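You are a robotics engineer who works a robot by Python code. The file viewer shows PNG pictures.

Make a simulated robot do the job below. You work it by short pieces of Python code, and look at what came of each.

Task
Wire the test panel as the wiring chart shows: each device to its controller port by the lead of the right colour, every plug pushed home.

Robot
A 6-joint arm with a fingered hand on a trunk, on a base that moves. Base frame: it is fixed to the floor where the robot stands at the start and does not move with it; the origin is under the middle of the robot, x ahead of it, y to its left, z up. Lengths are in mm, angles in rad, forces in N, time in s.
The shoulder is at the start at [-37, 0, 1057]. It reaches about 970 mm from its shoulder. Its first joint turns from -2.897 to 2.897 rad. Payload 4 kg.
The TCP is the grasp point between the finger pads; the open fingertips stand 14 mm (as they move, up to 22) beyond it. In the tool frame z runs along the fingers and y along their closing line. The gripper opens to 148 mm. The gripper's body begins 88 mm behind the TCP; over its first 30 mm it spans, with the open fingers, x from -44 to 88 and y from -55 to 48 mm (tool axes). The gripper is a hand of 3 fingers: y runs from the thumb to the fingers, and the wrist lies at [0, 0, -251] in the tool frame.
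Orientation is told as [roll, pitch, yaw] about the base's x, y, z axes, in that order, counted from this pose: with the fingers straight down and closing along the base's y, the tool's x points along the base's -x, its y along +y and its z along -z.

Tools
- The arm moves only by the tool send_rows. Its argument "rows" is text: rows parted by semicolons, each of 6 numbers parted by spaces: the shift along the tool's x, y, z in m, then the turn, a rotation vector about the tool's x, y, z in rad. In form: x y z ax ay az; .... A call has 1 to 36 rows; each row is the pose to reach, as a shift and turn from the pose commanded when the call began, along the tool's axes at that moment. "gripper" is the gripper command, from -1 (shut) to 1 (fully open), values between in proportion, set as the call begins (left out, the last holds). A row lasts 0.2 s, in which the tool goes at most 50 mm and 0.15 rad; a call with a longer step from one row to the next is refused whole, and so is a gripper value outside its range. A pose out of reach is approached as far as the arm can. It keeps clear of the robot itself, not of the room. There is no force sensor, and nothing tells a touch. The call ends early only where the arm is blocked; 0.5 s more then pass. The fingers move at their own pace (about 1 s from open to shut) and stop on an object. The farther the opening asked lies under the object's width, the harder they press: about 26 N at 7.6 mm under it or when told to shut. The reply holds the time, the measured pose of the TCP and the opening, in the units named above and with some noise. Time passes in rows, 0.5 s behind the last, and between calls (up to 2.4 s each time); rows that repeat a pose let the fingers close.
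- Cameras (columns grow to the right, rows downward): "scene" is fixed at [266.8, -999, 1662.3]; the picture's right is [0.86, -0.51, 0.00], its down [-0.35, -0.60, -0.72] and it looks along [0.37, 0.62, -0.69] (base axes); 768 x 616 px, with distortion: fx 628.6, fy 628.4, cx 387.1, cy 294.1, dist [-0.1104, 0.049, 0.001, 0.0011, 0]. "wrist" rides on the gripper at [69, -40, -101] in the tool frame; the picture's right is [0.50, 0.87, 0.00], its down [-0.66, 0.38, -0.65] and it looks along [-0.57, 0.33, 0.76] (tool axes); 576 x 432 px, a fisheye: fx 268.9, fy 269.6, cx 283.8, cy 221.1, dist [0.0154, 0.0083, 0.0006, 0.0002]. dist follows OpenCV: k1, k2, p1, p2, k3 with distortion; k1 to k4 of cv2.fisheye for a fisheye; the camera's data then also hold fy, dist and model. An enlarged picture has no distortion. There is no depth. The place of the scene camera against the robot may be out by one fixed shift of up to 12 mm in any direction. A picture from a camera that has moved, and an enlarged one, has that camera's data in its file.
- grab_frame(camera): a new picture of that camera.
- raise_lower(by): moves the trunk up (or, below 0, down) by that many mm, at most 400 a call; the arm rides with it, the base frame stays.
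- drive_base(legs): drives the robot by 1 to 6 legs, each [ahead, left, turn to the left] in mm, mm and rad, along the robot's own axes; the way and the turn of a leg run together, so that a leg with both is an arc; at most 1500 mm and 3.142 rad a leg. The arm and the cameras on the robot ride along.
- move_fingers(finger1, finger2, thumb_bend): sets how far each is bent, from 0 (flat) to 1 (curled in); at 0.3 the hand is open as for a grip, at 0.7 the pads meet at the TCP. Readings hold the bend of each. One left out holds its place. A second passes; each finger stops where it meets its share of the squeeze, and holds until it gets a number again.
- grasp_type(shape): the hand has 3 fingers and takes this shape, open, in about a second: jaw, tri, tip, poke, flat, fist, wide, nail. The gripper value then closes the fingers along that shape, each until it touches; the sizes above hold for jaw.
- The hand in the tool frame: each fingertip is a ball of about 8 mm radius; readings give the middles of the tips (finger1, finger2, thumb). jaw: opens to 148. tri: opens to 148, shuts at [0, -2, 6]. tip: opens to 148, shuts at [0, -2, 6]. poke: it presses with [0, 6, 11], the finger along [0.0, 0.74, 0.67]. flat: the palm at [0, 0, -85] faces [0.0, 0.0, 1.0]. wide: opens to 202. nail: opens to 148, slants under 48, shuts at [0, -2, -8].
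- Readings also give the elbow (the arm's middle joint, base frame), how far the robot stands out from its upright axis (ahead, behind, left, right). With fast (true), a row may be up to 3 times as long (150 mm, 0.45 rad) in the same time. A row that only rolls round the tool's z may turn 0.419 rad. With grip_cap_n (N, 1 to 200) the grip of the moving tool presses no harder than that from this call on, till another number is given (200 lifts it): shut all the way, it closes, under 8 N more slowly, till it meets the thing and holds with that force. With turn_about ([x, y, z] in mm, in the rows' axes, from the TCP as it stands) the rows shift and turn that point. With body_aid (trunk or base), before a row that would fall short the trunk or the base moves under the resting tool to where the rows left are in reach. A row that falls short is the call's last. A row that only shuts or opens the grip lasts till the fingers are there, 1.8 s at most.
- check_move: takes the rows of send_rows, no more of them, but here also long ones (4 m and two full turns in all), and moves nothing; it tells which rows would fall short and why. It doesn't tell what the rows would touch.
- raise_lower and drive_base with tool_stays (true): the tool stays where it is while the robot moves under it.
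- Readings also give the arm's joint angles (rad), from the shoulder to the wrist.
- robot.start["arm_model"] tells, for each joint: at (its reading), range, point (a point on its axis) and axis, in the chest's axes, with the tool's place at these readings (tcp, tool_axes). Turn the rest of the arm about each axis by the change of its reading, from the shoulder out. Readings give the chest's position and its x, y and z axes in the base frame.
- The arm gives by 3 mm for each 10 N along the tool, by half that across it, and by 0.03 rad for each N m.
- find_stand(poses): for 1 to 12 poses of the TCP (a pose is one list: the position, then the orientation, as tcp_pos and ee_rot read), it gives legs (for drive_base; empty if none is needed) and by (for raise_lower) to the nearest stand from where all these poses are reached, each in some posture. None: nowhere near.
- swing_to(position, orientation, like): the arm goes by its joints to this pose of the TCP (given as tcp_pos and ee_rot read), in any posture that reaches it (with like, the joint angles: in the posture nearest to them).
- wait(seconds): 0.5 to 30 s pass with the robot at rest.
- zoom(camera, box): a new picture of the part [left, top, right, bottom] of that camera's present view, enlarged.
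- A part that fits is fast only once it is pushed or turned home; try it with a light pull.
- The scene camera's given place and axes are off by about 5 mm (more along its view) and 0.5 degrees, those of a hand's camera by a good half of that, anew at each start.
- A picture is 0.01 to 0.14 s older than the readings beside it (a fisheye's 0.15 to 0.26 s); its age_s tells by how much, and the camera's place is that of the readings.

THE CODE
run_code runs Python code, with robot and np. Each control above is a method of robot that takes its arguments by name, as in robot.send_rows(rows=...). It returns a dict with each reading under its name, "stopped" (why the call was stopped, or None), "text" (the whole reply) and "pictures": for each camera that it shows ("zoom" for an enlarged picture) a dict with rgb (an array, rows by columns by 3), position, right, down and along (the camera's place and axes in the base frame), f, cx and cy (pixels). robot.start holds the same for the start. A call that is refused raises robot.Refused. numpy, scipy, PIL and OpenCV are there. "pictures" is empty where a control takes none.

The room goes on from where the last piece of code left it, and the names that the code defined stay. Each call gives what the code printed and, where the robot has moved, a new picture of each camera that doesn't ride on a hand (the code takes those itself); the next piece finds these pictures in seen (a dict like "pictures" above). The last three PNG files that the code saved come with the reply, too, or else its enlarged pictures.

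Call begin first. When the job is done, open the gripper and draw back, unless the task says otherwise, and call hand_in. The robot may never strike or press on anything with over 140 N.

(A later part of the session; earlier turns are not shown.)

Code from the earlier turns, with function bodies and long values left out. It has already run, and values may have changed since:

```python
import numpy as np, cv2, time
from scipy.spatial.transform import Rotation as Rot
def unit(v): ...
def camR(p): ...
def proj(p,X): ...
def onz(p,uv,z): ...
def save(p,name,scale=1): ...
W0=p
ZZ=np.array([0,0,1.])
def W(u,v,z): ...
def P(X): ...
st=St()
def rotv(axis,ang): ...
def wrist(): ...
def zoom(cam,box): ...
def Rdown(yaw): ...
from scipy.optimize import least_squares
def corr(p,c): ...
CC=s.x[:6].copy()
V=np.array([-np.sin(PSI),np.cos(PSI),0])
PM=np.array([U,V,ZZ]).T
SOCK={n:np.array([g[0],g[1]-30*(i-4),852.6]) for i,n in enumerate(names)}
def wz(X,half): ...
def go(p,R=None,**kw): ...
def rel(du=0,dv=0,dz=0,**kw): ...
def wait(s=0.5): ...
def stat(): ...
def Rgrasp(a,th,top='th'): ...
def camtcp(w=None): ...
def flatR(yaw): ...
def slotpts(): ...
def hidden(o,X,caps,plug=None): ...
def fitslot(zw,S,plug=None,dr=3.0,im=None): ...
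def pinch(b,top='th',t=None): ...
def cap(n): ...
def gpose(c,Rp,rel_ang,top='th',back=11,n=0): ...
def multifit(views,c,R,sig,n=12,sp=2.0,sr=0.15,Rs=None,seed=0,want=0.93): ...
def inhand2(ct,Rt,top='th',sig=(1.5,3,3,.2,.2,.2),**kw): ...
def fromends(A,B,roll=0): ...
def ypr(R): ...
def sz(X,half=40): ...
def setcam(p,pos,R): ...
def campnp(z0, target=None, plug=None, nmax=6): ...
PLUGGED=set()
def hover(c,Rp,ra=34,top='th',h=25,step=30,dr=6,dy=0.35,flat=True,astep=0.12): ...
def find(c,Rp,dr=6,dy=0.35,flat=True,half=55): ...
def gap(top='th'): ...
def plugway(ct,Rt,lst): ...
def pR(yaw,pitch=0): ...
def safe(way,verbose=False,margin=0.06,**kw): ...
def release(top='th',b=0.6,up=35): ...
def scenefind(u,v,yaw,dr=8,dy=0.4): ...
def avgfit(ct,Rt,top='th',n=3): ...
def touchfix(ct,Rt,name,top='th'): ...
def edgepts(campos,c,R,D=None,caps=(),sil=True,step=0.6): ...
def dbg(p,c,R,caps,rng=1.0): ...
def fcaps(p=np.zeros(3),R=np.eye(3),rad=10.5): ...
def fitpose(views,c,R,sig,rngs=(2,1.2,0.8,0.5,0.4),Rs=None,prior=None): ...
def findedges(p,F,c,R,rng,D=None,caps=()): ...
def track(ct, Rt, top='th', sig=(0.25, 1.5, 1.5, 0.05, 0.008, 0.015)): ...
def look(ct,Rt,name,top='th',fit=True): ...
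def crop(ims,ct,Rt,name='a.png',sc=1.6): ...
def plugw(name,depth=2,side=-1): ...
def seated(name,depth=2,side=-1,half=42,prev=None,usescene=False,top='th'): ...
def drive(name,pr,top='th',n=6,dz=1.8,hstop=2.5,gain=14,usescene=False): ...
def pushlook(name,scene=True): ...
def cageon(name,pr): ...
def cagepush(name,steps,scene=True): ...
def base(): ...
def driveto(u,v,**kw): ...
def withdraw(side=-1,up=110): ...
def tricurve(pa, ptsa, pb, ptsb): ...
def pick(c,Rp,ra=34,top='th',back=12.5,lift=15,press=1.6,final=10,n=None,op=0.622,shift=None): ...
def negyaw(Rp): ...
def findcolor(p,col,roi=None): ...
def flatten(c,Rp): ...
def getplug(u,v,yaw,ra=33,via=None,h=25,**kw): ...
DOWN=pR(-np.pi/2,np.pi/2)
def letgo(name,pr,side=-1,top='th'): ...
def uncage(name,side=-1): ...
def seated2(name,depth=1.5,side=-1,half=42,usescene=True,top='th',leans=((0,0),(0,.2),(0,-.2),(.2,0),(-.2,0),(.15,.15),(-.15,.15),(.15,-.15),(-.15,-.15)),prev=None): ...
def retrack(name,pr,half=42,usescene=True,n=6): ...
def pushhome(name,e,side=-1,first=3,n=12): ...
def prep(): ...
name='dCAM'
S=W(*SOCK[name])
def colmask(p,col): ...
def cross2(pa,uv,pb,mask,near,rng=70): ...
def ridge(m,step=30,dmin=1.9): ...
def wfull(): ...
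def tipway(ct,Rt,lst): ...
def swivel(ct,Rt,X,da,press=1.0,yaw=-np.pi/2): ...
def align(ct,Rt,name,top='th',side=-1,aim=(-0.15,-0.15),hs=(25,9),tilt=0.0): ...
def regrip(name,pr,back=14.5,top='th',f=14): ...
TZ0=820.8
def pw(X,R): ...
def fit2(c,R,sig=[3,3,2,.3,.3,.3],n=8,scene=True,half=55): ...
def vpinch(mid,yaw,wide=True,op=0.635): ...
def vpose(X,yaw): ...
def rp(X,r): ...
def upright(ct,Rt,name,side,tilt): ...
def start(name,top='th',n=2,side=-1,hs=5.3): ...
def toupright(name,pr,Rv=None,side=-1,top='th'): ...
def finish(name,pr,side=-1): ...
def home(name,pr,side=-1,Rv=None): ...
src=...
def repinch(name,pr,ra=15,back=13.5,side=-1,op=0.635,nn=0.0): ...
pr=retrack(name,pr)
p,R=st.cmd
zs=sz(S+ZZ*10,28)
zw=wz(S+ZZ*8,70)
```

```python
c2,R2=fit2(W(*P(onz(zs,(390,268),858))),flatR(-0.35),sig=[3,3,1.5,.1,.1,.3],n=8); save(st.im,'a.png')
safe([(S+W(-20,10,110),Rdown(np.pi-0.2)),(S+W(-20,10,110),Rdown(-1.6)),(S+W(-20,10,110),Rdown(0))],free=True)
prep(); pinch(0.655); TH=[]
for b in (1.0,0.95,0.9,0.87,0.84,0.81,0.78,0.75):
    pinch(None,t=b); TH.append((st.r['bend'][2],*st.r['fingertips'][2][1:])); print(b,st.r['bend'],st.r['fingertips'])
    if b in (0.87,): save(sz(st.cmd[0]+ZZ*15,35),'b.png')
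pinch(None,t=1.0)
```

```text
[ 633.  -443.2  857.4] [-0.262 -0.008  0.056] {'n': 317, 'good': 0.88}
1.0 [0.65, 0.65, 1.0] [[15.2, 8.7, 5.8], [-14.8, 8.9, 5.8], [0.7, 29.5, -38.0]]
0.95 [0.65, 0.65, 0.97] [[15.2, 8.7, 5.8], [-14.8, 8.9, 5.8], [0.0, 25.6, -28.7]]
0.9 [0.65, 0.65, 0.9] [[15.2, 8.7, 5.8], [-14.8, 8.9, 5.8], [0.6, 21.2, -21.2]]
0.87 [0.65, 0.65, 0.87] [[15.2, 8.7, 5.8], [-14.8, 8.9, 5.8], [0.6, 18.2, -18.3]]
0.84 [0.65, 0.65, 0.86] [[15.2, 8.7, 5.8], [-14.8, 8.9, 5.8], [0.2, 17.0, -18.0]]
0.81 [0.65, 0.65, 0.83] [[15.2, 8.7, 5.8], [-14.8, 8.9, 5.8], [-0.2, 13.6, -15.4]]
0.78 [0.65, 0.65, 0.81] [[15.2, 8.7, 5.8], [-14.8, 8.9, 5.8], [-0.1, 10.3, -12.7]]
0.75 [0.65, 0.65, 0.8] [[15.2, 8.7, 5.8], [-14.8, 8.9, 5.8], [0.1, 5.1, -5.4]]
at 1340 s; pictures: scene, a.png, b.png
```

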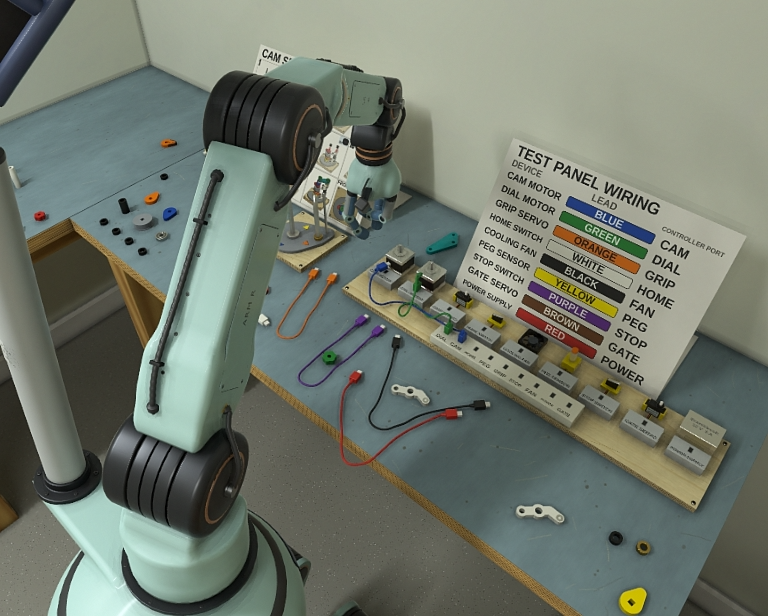

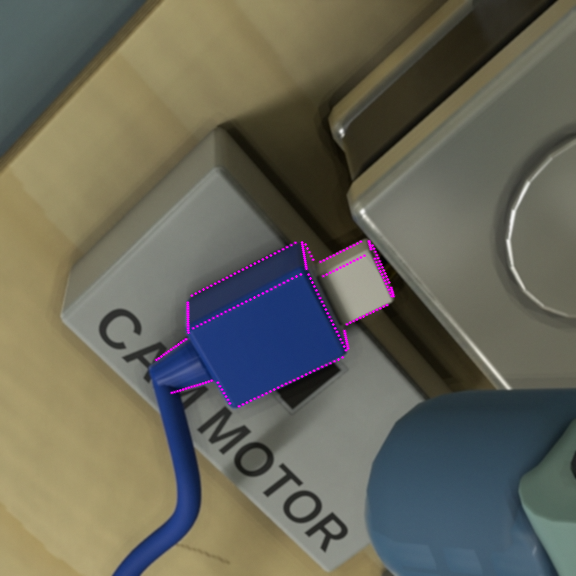

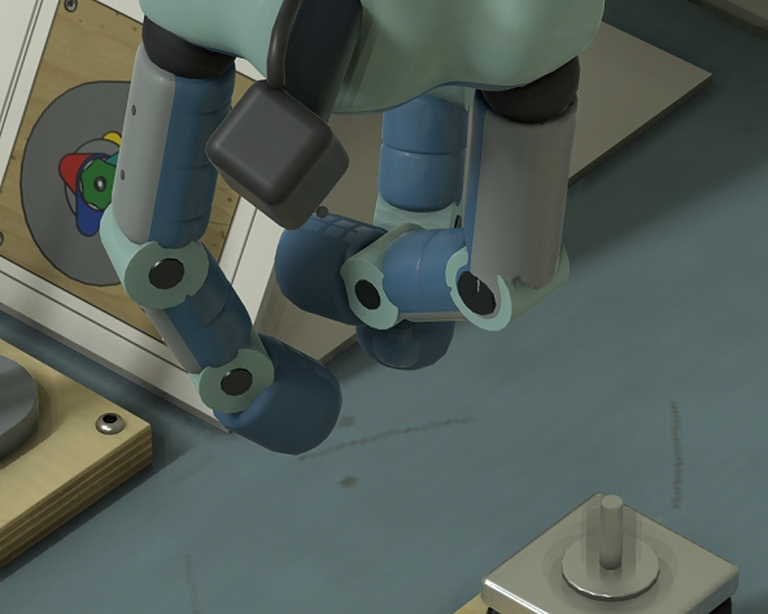

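```python
TZ=852.6; cap(20); pinch(0.56)
c,Rp=flatten(c2,R2); p,R=gpose(c,Rp,68,'th',14,3); safe([(p+ZZ*45,R)],free=True,verbose=True)
c,Rp=hover(c,Rp,68,h=28,dr=3,dy=0.15); i0=st.im
ct,Rt=pick(*flatten(c,Rp),68,back=13.5,lift=3,press=1.0); save(np.hstack([i0,st.im]),'a.png',0.8)
```

```text
[[-0.39  0.46  0.    1.44 -0.14  1.06 -1.3   0.  ]
 [-0.41  0.46  0.    1.47 -0.21  1.01 -1.43  0.  ]
 [-0.42  0.46  0.    1.51 -0.28  0.94 -1.55  0.  ]
 [-0.44  0.45  0.    1.56 -0.35  0.87 -1.67  0.  ]
 [-0.45  0.44  0.    1.61 -0.42  0.8  -1.79  0.  ]
 [-0.45  0.43  0.    1.66 -0.49  0.71 -1.9   0.  ]
 [-0.45  0.43  0.    1.71 -0.57  0.62 -2.01  0.  ]] [-0.45  0.43  0.    1.71 -0.57  0.62 -2.01  0.  ]
plug [ 631.2 -443.7  858.1] [-0.264 -0.029 -0.   ] {'n': 160, 'good': 0.93} low -0.4 e [-0.1 -1.6  0.1]
ez [-1.3 -0.6 -0.5] at table -0.0 6 25.8; 25.8
sh [-0.09 -4.07 13.95] ang 67.1 ax_x 0.021 n_x 0.089 {'n': 122, 'good': 0.98} tips in plug frame [[-13.3, -12.7, 5.5], [-12.8, 13.0, 3.4]]
at 1356 s; pictures: scene, a.png
```

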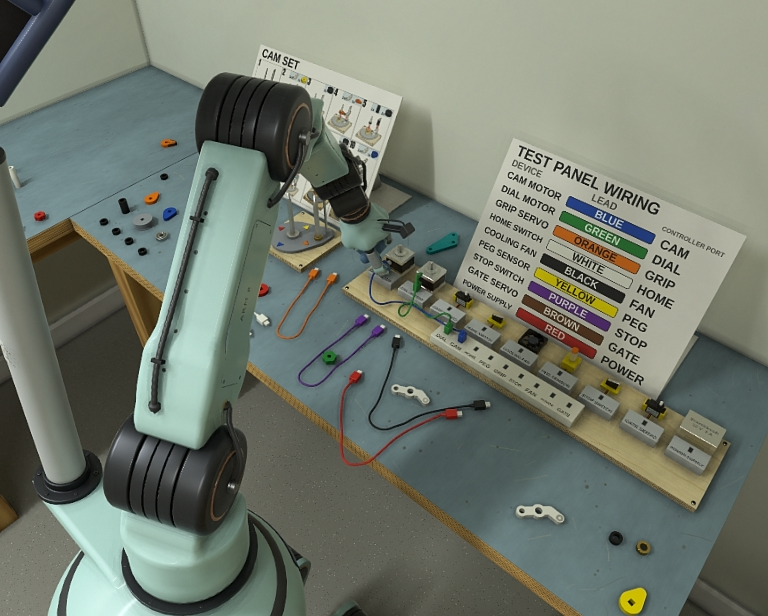

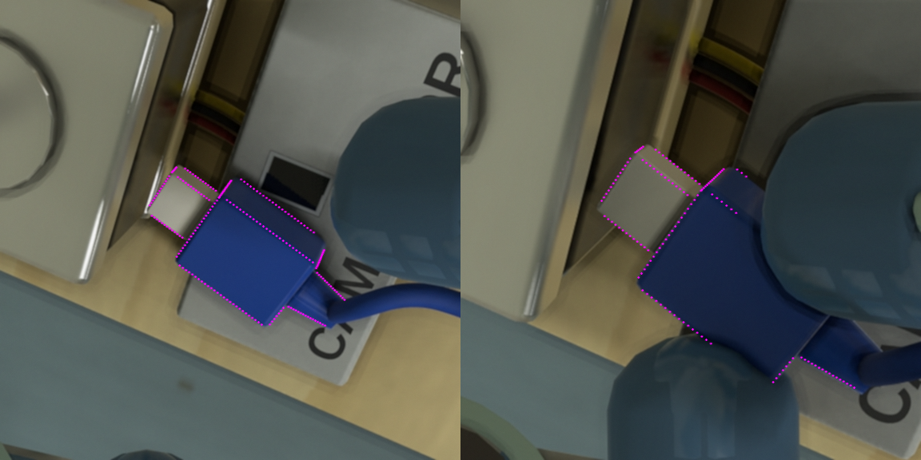

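```python
src='''
def leanback(ct,Rt,ra,press=2.5,shift=(0,0)):
    p,R=st.cmd; m=np.array(st.r['fingertips'])[:2].mean(0); M=p+R@m+W(*shift,0); a=R@Rt[:,0]; a[2]=0; a=unit(a)
    a0=np.degrees(np.arctan2(-Rt[1,0],Rt[2,0])); M[2]=TZ+8-press; cap(7); pinch(0.76)
    way=[(M-Rg@m,Rg) for Rg in [Rgrasp(a,np.radians(90-x)) for x in np.linspace(a0,ra,7)]]
    safe(way,step=3,astep=0.06); wait(0.5); rel(dz=12,step=4); cap(10); pinch(0.76); wait(0.5); print(gap())
    Mx=rotv([1,0,0],-np.radians(a0-ra)*0.9); return inhand2(m+Mx@(ct-m),Mx@Rt)
'''
open('lib22.py','a').write(src); exec(src)
ct,Rt=leanback(ct,Rt,27,shift=(-3,-4)); save(st.im,'a.png'); TZ=TZ0; save(wrist(),'b.png',1.2)
```

```text
22.70286325554554
sh [ 0.03 -2.   14.91] ang 39.3 ax_x 0.005 n_x -0.036 {'n': 95, 'good': 0.91} tips in plug frame [[-12.4, -12.2, 1.9], [-12.4, 10.5, 2.3]]
at 1364 s; pictures: scene, a.png, b.png
```

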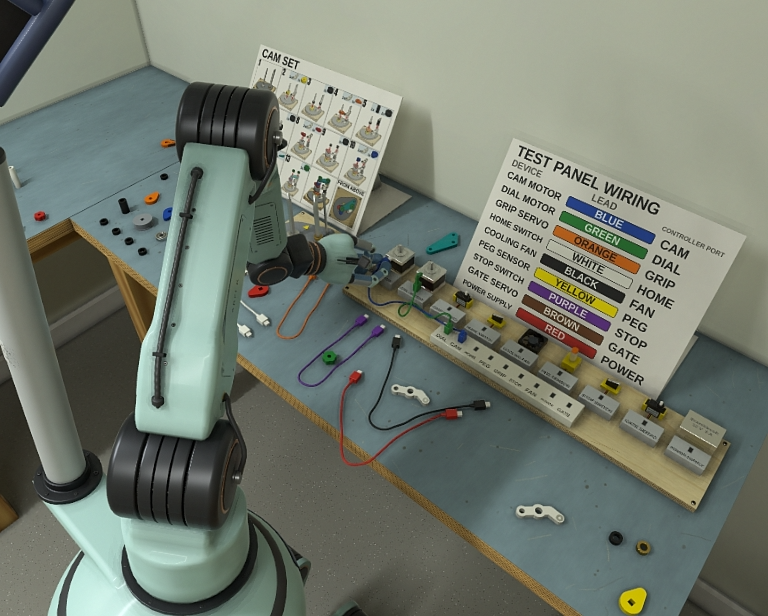

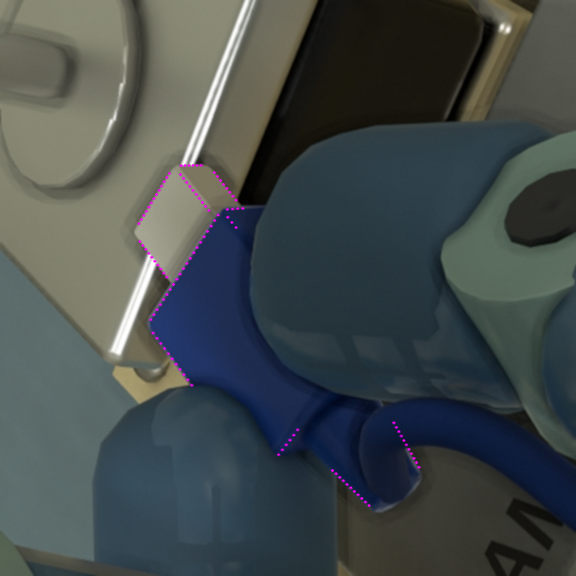

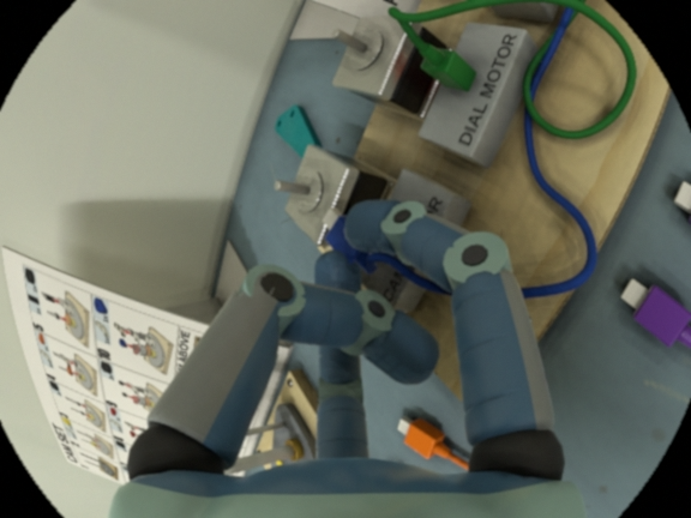

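```python
way=tipway(ct,Rt,[(S+W(0,0,45),pR(-0.5,0.2)),(S+W(0,0,40),pR(-0.75,0.8)),(S+W(0,0,28),pR(-0.9,1.2)),(S+W(0,0,22),pR(-1.3,1.45)),(S+W(0,0,22),DOWN)])
safe(way,step=10,astep=0.07,verbose=True); wait(0.5); ct,Rt=inhand2(ct,Rt); save(sz(S+W(0,-30,20),50),'a.png'); save(wrist(),'c.png',1.2)
```

```text
[[-0.63  0.52  0.    2.03 -1.85  0.86 -0.54  0.  ]
 [-0.62  0.47  0.    1.97 -1.58  0.76 -0.76  0.  ]
 [-0.6   0.43  0.    1.9  -1.26  0.71 -1.03  0.  ]
 [-0.55  0.42  0.    1.81 -0.95  0.69 -1.29  0.  ]
 [-0.49  0.44  0.    1.71 -0.64  0.72 -1.55  0.  ]
 [-0.43  0.46  0.    1.61 -0.37  0.8  -1.76  0.  ]
 [-0.37  0.51  0.    1.5  -0.16  0.92 -1.9   0.  ]
 [-0.31  0.54  0.    1.43  0.    0.99 -2.    0.  ]
 [-0.26  0.59  0.    1.37  0.15  1.07 -2.08  0.  ]
 [-0.2   0.64  0.    1.3   0.28  1.17 -2.14  0.  ]
 [-0.16  0.64  0.    1.33  0.39  1.15 -2.11  0.  ]
 [-0.12  0.63  0.    1.37  0.51  1.12 -2.09  0.  ]
 [-0.08  0.63  0.    1.43  0.62  1.09 -2.07  0.  ]
 [-0.05  0.6   0.    1.52  0.75  1.02 -2.08  0.  ]
 [-0.03  0.57  0.    1.61  0.88  0.95 -2.1   0.  ]] [-0.03  0.57  0.    1.61  0.88  0.95 -2.1   0.  ]
sh [-0.76 -1.82 16.3 ] ang 39.8 ax_x -0.003 n_x -0.017 {'n': 92, 'good': 1.0} tips in plug frame [[-13.4, -12.9, 3.2], [-13.3, 9.8, 3.3]]
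at 1372 s; pictures: scene, a.png, c.png
```

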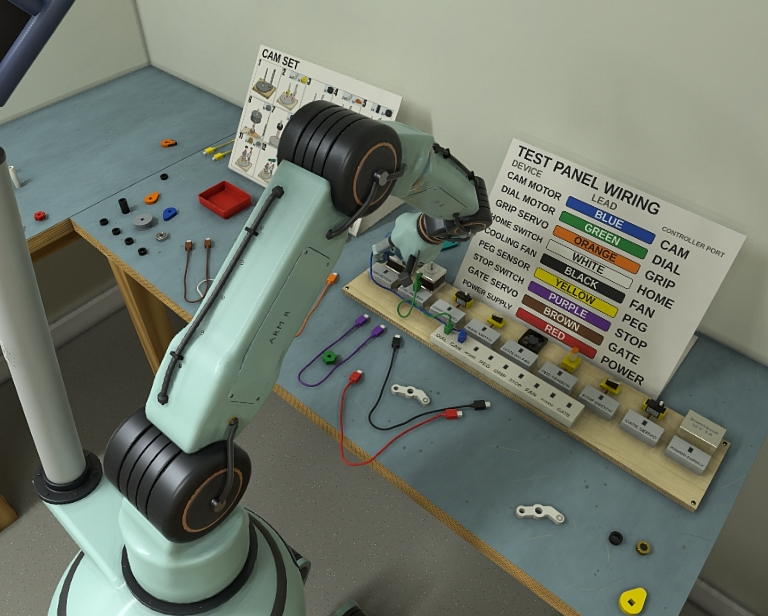

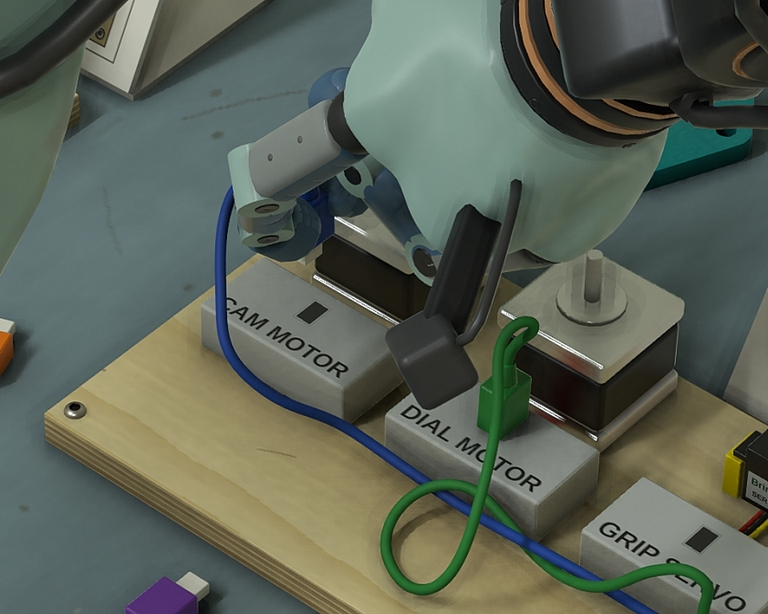

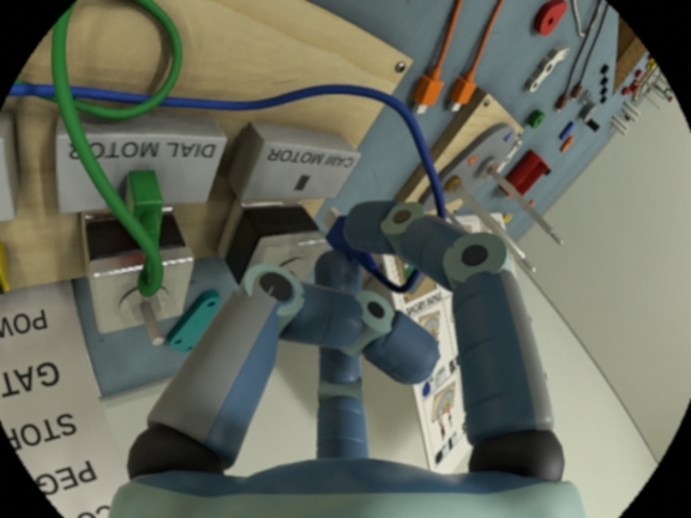

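```python
stat(); ct,Rt=align(ct,Rt,name,hs=(9,),aim=(-0.1,-0.2))
```

```text
t 1372.4 cmd [ 619.9 -459.4  895.4] err [ 0.9 -0.6  0.4] q [-0.03  0.57  0.    1.61  0.88  0.95 -2.09] w 38.5 bend [0.69, 0.69, 1.0] tips [[12.1, 4.1, 3.8], [-10.6, 4.3, 4.1], [-0.1, 27.2, -41.7]]
avgfit [-0.71 -1.8  16.21] sd [0.04 0.02 0.08] {'n': 92, 'good': 1.0} tips in plug frame [[-13.4, -12.8, 3.1], [-13.2, 9.9, 3.2]]
tip [-1.67  0.76 10.11] diff [-1.64  0.75  1.03] lean [0.003 0.003] tw 0.001 moved [0.05 0.02 0.05] 1.0 pnp 1 0.0 True
tip [0.   0.22 4.5 ] diff [-1.54  1.16  1.53] lean [0.003 0.005] tw 0.0 moved [0.16 0.11 0.01] 1.0 pnp 1 0.0 True
tip [1.18 0.25 1.91] diff [-0.28  1.53  1.14] lean [0.003 0.006] tw -0.001 moved [0.19 0.12 0.01] 1.0 pnp 1 0.0 True
tip [-0.06 -1.    0.08] diff [-0.49  0.63 -0.09] lean [0.001 0.003] tw 0.0 moved [0.15 0.11 0.01] 1.0 pnp 0 None False
tip [-0.05 -1.02  0.06] diff [-0.46  0.06  0.18] lean [0.001 0.003] tw 0.0 moved [0.16 0.11 0.01] 1.0 pnp 0 None False
tip [-0.18 -0.17 -0.59] diff [-0.58  0.91  0.72] lean [0.003 0.002] tw -0.0 moved [0.17 0.12 0.02] 1.0 pnp 0 None False
at 1379 s; pictures: scene, a.png
```

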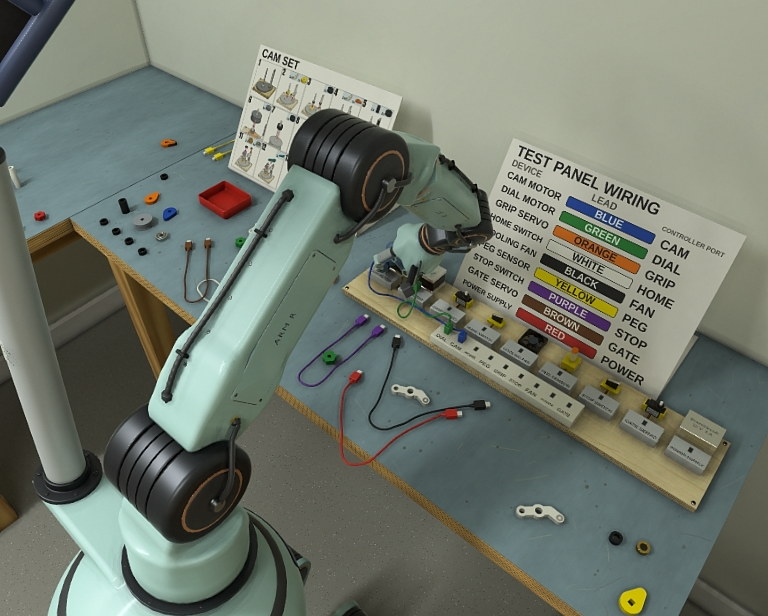

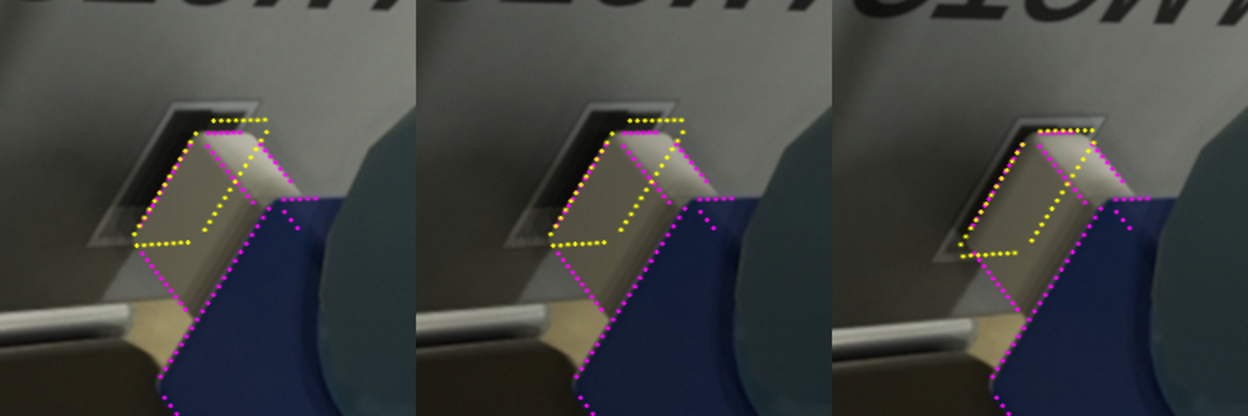

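```python
print(fitslot(st.zw,S,(ct,Rt))[1:], P(fitslot(st.zw,S,(ct,Rt))[0]-S))
ims=[]
for i in range(2):
    rel(0,0,-0.9); wait(0.5); look(ct,Rt,name,fit=False); ims.append(st.im)
crop(ims,ct,Rt,sc=2); save(sz(S+ZZ*4,16),'b.png')
```

```text
(0, 0) [0. 0. 0.]
tip [-0.23 -0.36 -0.98] diff [-0.63  0.72  1.24] lean [0.003 0.002] tw -0.0 moved [0.24 0.18 0.09] 1.0 pnp 0 None False
tip [-0.26 -0.12 -0.27] diff [-0.67  0.95  2.84] lean [0.003 0.002] tw -0.001 moved [0.32 0.25 0.17] 1.0 pnp 0 None False
at 1380 s; pictures: scene, a.png, b.png
```

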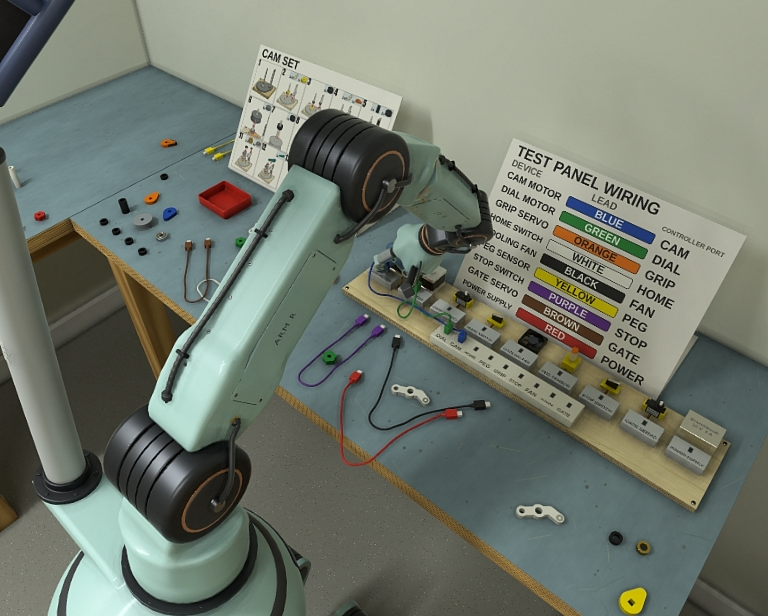

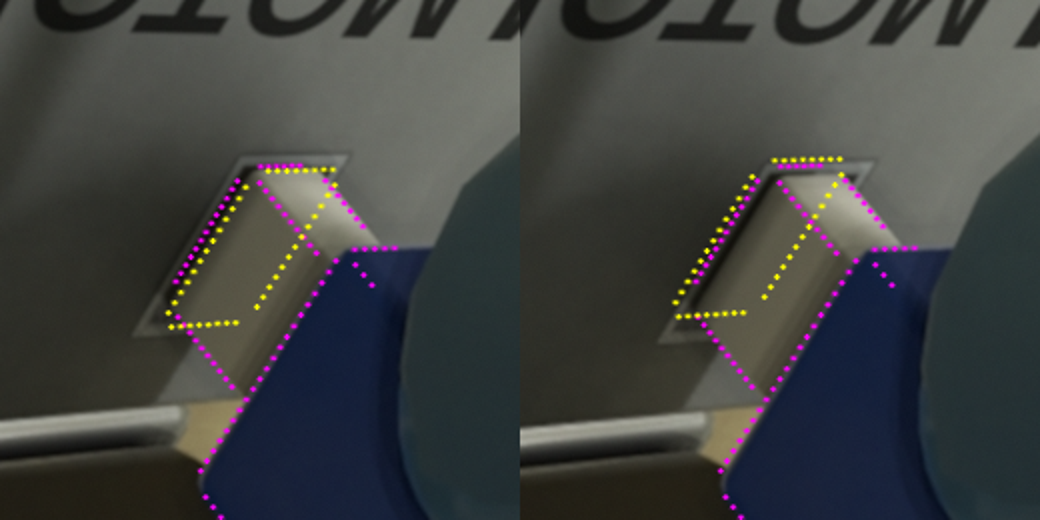

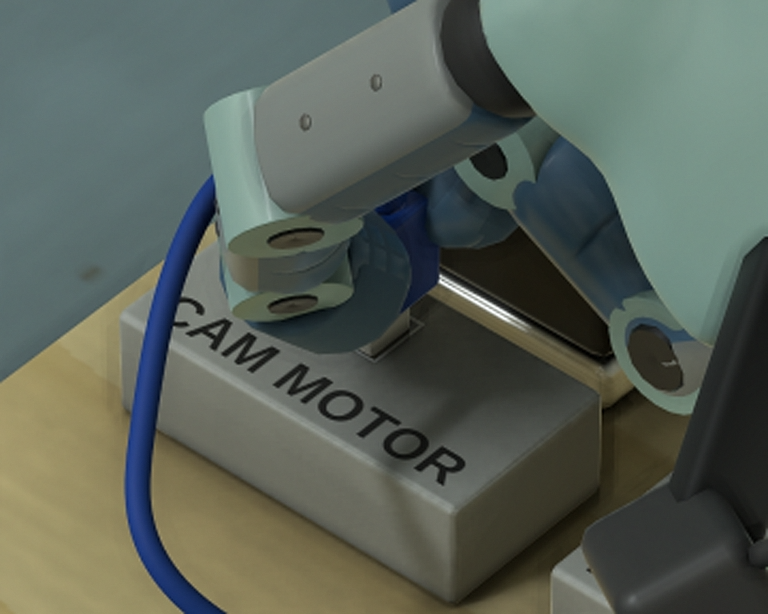

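```python
pr=start(name,n=1); pr=seated(name,prev=pr,usescene=True); save(st.im,'a.png'); stat()
```

```text
dCAM sh [-0.2  0.1  8. ] lean [0.028 0.036] tw 0.0 1.0 give [-0.7  1.   2.8] pinch [-13.2  -1.2   2.9] gap 22.7 pnp 0
dCAM sh [-0.1 -0.1  6.5] lean [ 0.018 -0.011] tw 0.01 0.85 give [-0.3  1.4  0.9] pinch [-12.5  -0.5   1.9] gap 22.7 pnp 0
dCAM sh [ 0.3 -0.3  4.9] lean [ 0.016 -0.011] tw -0.03 0.98 give [-1.1  0.   1.3] pinch [-13.3  -1.4   3.4] gap 22.7 pnp 0
dCAM sh [1.5 1.7 3.8] lean [ 0.015 -0.002] tw -0.01 0.78 give [-1.1  0.   1.3] pinch [-14.5  -2.6   5.1] gap 22.7 pnp 0
t 1383.8 cmd [ 620.5 -460.8  869.9] err [-0.1 -0.5  0.8] q [-0.03  0.62  0.    1.59  0.9   0.95 -2.14] w 37.4 bend [0.69, 0.69, 1.0] tips [[12.1, 4.1, 3.8], [-10.6, 4.3, 4.1], [-0.2, 27.2, -40.8]]
at 1384 s; pictures: scene, a.png
```

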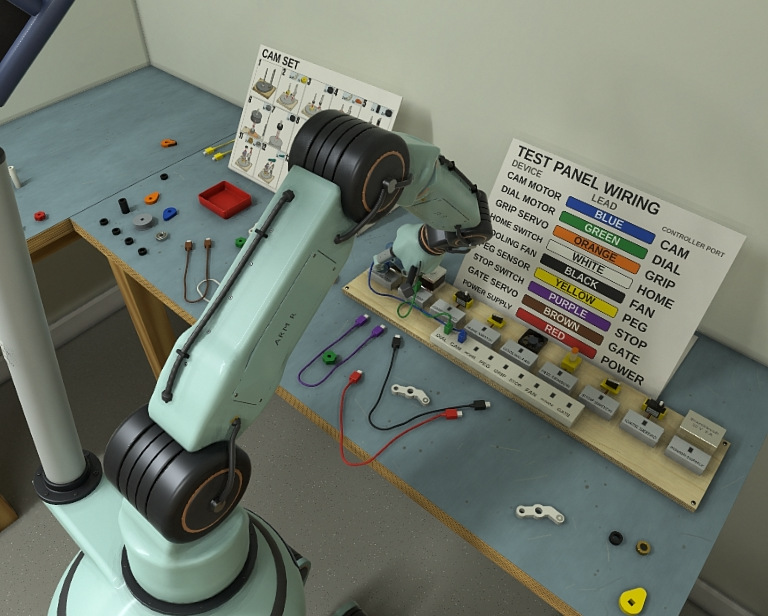

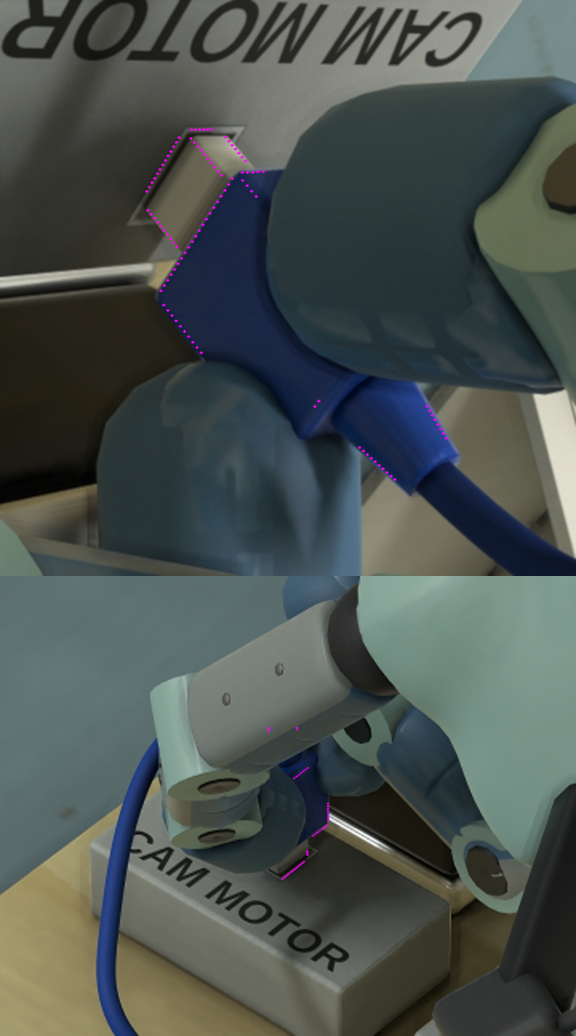

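```python
src='''
TPL={}
def planepic(z,S,res=0.1,ur=(-24,11),vr=(-22,22)):
    us=np.arange(ur[1],ur[0],-res); vs=np.arange(vr[1],vr[0],-res); Y,X=np.meshgrid(vs,us)
    Xw=S+np.c_[X.ravel(),Y.ravel(),np.zeros(X.size)]@PM.T
    uv=proj(z,Xw).reshape(X.shape+(2,)).astype(np.float32); g=np.log(z['rgb'].astype(np.float32).mean(2)+12)
    im=cv2.remap(g,uv[...,0],uv[...,1],cv2.INTER_LINEAR); ok=(uv.min(2)>2)&(uv[...,0]<g.shape[1]-3)&(uv[...,1]<g.shape[0]-3)
    hsv=cv2.cvtColor(z['rgb'],cv2.COLOR_RGB2HSV); sat=cv2.remap(((hsv[...,1]>70)&(hsv[...,2]>28)).astype(np.float32),uv[...,0],uv[...,1],cv2.INTER_LINEAR)
    return im,ok&(cv2.dilate(sat,np.ones((9,9)))<0.5),Xw.reshape(X.shape+(3,))
def planemask(z,Xw,plug):
    p,R=camtcp(z); sub=Xw[::8,::8]; pl=None if plug is None else (p+R@plug[0],R@plug[1])
    h=hidden(z['position'],sub.reshape(-1,3),fcaps(p,R,12.5),pl).reshape(sub.shape[:2])
    return cv2.resize(cv2.dilate(h.astype(np.uint8),np.ones((3,3))),Xw.shape[1::-1],interpolation=cv2.INTER_NEAREST)==0
def hp(im,m):
    m=m.astype(np.float32); return (cv2.GaussianBlur(im*m,(0,0),1.5)/(cv2.GaussianBlur(m,(0,0),1.5)+1e-6)-cv2.GaussianBlur(im*m,(0,0),9)/(cv2.GaussianBlur(m,(0,0),9)+1e-6))*m
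def tplpic(name):
    return wz(W(*SOCK[name])+W(-5,0,0),52)
def mktpl(name,plug,centre=None):
    S=W(*SOCK[name]); z=tplpic(name)
    if centre is None:
        z1=wz(S,30); c,n,sc=fitslot(z1,S,plug); d=unit(c-z1['position']); centre=z['position']+d*(S[2]-z['position'][2])/d[2]
        if n<20 or sc<0.3: print('no template',n,sc); return
    else: centre=z['position']+centre*(S[2]-z['position'][2])/centre[2]
    im,ok,Xw=planepic(z,centre); m=ok&planemask(z,Xw,plug); loc=P(Xw-centre); m&=(loc[...,0]>-17.5)&(loc[...,0]<8)&~((np.abs(loc[...,0])<4.3)&(np.abs(loc[...,1])<2.6))
    TPL[name]=(hp(im,m),m)
def fittpl(name,plug):
    S=W(*SOCK[name]); z=tplpic(name); im,ok,Xw=planepic(z,S); m=ok&planemask(z,Xw,plug); A=hp(im,m); T,mt=TPL[name]; r=40
    pad=lambda a: cv2.copyMakeBorder(a.astype(np.float32),r,r,r,r,cv2.BORDER_CONSTANT,value=0); cc=lambda a,b: cv2.matchTemplate(pad(a),b.astype(np.float32),cv2.TM_CCORR)
    sc=cc(A,T)/np.sqrt(np.maximum(cc(A*A,mt)*cc(m,T*T),1e-9)); y,x=np.unravel_index(sc.argmax(),sc.shape)
    c=S+W(-(y-r)*0.1,-(x-r)*0.1,0); return unit(c-z['position']),float(sc.max())
def campnp(z0,target=None,plug=None,nmax=6):
    w=setcam(W0,z0['position'],camR(z0)); p,R=camtcp(z0); caps=fcaps(p,R,12.0); cand=[]
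    pl=None if plug is None else (p+R@plug[0],R@plug[1]); ob=[]; tp=st.tpl if st.tpl in TPL else None; tsc=0
    if tp:
        S=W(*SOCK[tp]); pg=plug or (R.T@(plugw(tp,2)[0]-p),R.T@plugw(tp,2)[1])
        try:
            d,tsc=fittpl(tp,pg)
            if tsc>0.55: ob.append((tp,S,d))
        except robot.Refused: pass
    for k,X in SOCK.items():
        if k in PLUGGED or (ob and k==tp): continue
        X=W(*X); uv=proj(w,X); d=X-w['position']
        if k!=target:
            if np.hypot(uv[0]-284,uv[1]-221)>250 or not(35<uv[1]<345) or np.linalg.norm(d)>230 or -d[2]/np.linalg.norm(d)<0.4: continue
            if hidden(w['position'],X+slotpts()[0],caps,pl).any(): continue
        cand.append((0 if k==target else np.linalg.norm(d),k,X,uv))
    for _,k,X,uv in sorted(cand,key=lambda a:a[0])[:nmax]:
        z=z0 if k==target else corr(zoom('wrist',[uv[0]-33,uv[1]-33,uv[0]+33,uv[1]+33]),CC)
        c,n,sc=fitslot(z,X,plug)
        if n>=14 and sc>0.35: ob.append((k,X,unit(c-w['position'])))
    def rf(x):
        M=Rot.from_rotvec(x[3:]).as_matrix()
        e=np.concatenate([np.cross(M@d,X-w['position']-x[:3]) for k,X,d in ob]+[np.zeros(0)])/0.06
        return np.r_[np.sign(e)*np.sqrt(4*np.log1p(e*e/4)),x[:3]/0.9,x[3:]/0.002]
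    def rf0(x):
        M=Rot.from_rotvec(x[3:]).as_matrix()
        return np.r_[np.concatenate([np.cross(M@d,X-w['position']-x[:3]) for k,X,d in ob]+[np.zeros(0)])/0.1,x[:3]/0.9,x[3:]/0.002]
    s=least_squares(rf0,np.zeros(6),x_scale=[1,1,1,.01,.01,.01]); s=least_squares(rf,s.x,x_scale=[1,1,1,.01,.01,.01])
    st.pnp=dict(n=len(ob),rms=round(float(np.sqrt(np.mean(rf0(s.x)[:-6]**2))*0.1),2) if ob else None,d=P(s.x[:3]).round(1).tolist(),tgt=(any(k==target for k,_,_ in ob),round(tsc,2)))
    return w['position']+s.x[:3],Rot.from_rotvec(s.x[3:]).as_matrix()@camR(z0)
st.tpl=None
'''
open('lib23.py','w').write(src); exec(src)
z=wz(S+ZZ*12,42); C=onz(z,[(187,127),(243,127),(128,224)],852.6); print(P(C-S)); cen=(C[1]+C[2])/2
p,R=camtcp(z); pg=(R.T@(pr[0]-p),R.T@pr[1])
mktpl(name,pg,unit(cen-z['position'])); st.tpl=name
save(np.clip(128+TPL[name][0]*400,0,255).astype(np.uint8),'b.png',1.5); print(fittpl(name,pg))
for i in range(2): pr=seated(name,1.5); print(st.pnp)
save(st.im,'a.png')
```

```text
[[-6.24  -5.815  0.   ]
 [-6.126  0.529  0.   ]
 [ 3.837 -5.74   0.   ]]
(array([ 0.243,  0.833, -0.497]), 0.9814003705978394)
dCAM sh [-0.1  0.1  6.4] lean [ 0.004 -0.019] tw -0.02 1.0 give [-1.1  0.9  2.5] pinch [-13.   -1.2   3. ] gap 22.7 pnp 1
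{'n': 1, 'rms': 0.0, 'd': [-0.0, 0.8, 1.1], 'tgt': (False, 0.98)}
dCAM sh [-0.1  0.1  6.4] lean [ 0.005 -0.019] tw -0.02 1.0 give [-1.1  0.9  2.5] pinch [-13.   -1.2   3. ] gap 22.7 pnp 1
{'n': 1, 'rms': 0.0, 'd': [-0.0, 0.8, 1.1], 'tgt': (False, 0.98)}
at 1384 s; pictures: b.png, a.png
```

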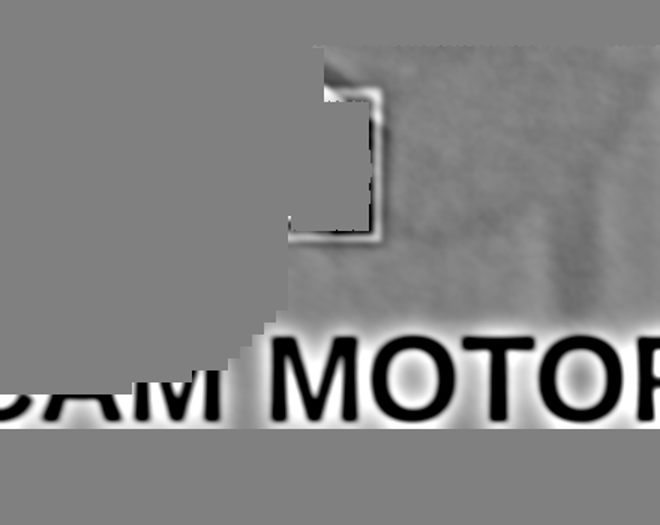

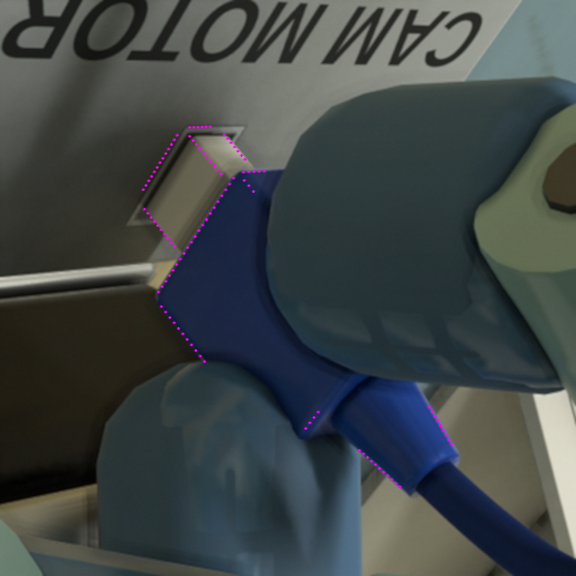

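```python
ims=[]
for i in range(2):
    rel(0,-0.2,-1.3,step=2); wait(0.5); pr=seated(name,prev=pr); ims.append(st.im); print(st.r['fingertips'],st.pnp['tgt'])
save(np.hstack(ims),'a.png',0.9)
```

```text
dCAM sh [-0.   0.1  6.1] lean [0.021 0.017] tw -0.02 1.0 give [-1.5  0.2  2.6] pinch [-12.3  -1.5   3.4] gap 22.7 pnp 1
[[12.1, 4.1, 3.8], [-10.6, 4.3, 4.1], [-0.2, 27.2, -40.8]] (False, 0.96)
dCAM sh [-0.1 -0.1  6.2] lean [0.022 0.018] tw -0.02 1.0 give [-1.6  0.1  3.8] pinch [-12.1  -1.5   3.5] gap 22.7 pnp 1
[[12.1, 4.1, 3.8], [-10.6, 4.3, 4.1], [-0.2, 27.2, -40.8]] (False, 0.96)
at 1386 s; pictures: scene, a.png
```

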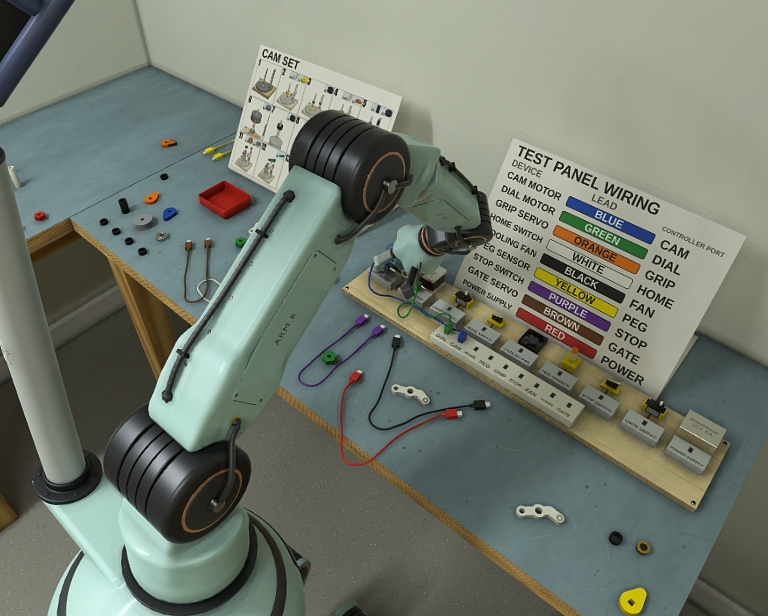

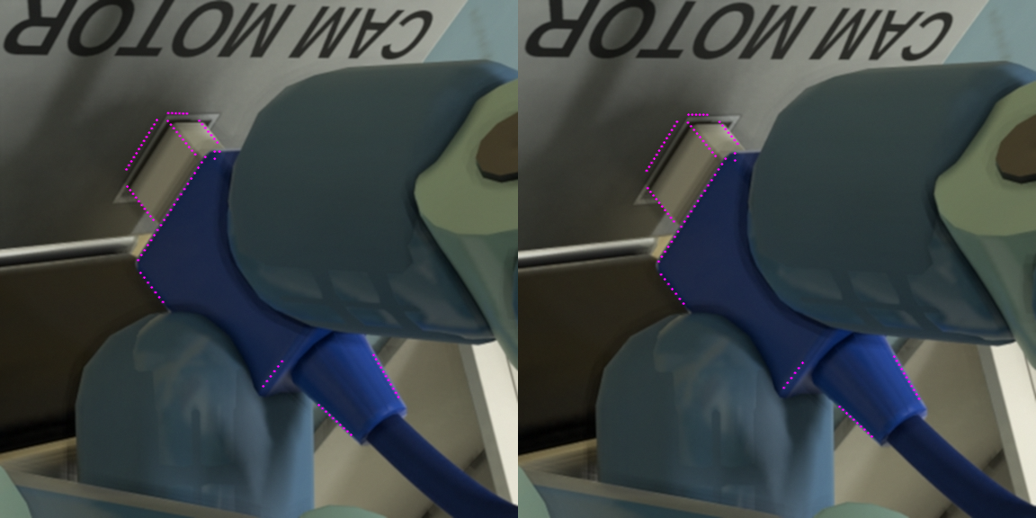

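```python
rel(0,0,3.3,step=2); cap(10); pinch(0.652); print(gap(),st.r['fingertips'])
rel(0,1.0,9.0,step=3); wait(0.5); pr=retrack(name,pr,usescene=False); p,R=st.ptool
print((np.array([p+R@t for t in np.array(st.r['fingertips'])])-pr[0])@pr[1]); save(st.im,'a.png'); save(sz(S+ZZ*15,18),'b.png')
```

```text
31.2619577122099 [[15.2, 6.4, 4.0], [-15.9, 7.7, 1.1], [-0.3, 27.2, -42.9]]
dCAM sh [-1.   1.4  6.9] lean [ 0.147 -0.19 ] tw -0.01 1.0 cone [-4.6  6.2 31.2] tips [[-15.3, 2.0, 29.1], [16.5, 1.6, 29.4], [-0.8, -10.2, 75.5]]
[[-23.755 -10.948   3.897]
 [-19.234  20.53    3.906]
 [-64.277  10.048  24.495]]
at 1390 s; pictures: scene, a.png, b.png
```

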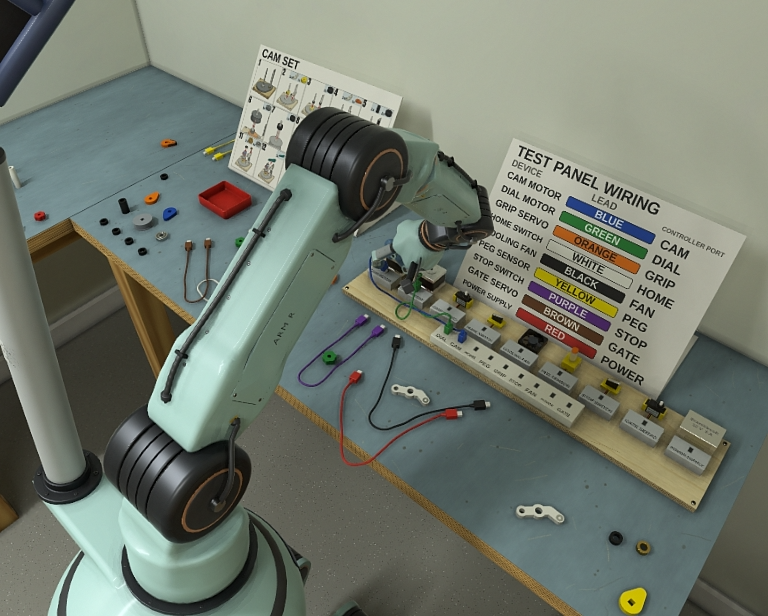

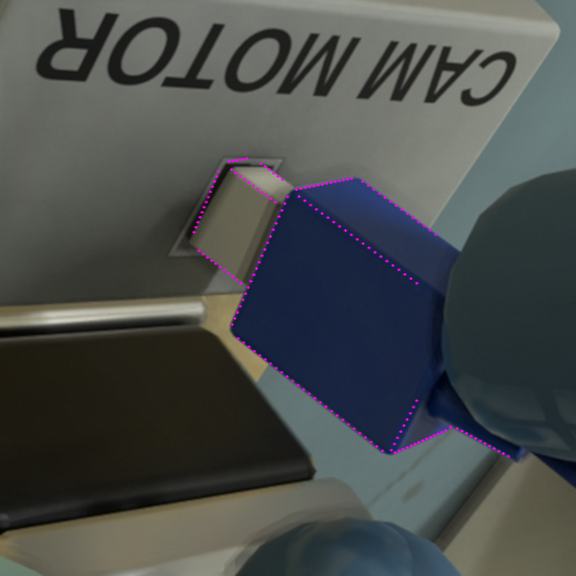

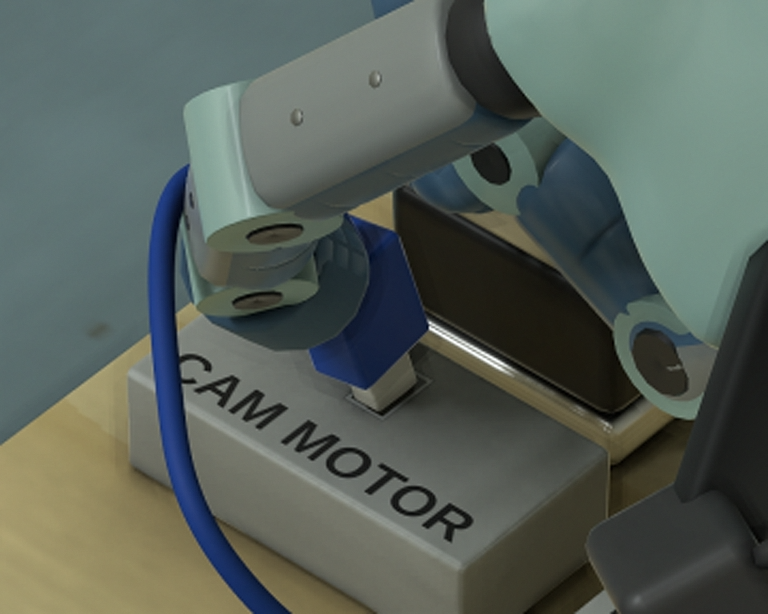

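```python
rel(-2.5,5.0,-0.5,step=2); wait(0.5); pr=retrack(name,pr,usescene=False); i0=st.im
cap(6); pinch(0.76); wait(0.5); pr=retrack(name,pr,usescene=False); p,R=st.ptool
print(gap(),((np.array([p+R@t for t in np.array(st.r['fingertips'])])-pr[0])@pr[1])[:2]); save(np.hstack([i0,st.im]),'a.png',0.9); save(sz(S+ZZ*15,18),'b.png')
```

```text
dCAM sh [-1.4  3.3  6.2] lean [ 0.209 -0.325] tw -0.04 0.98 cone [-6.6 11.4 29.3] tips [[-17.5, 7.5, 27.8], [14.3, 7.1, 28.0], [-1.6, -4.9, 75.7]]
dCAM sh [-0.4  2.6  6.2] lean [ 0.115 -0.228] tw -0.0 0.96 cone [-3.2  8.3 30.4] tips [[-12.7, 3.0, 29.2], [8.9, 4.1, 29.4], [-2.4, -6.4, 74.5]]
21.650404153271598 [[-23.733  -9.628   4.957]
 [-21.72   11.901   3.847]]
at 1394 s; pictures: scene, a.png, b.png
```

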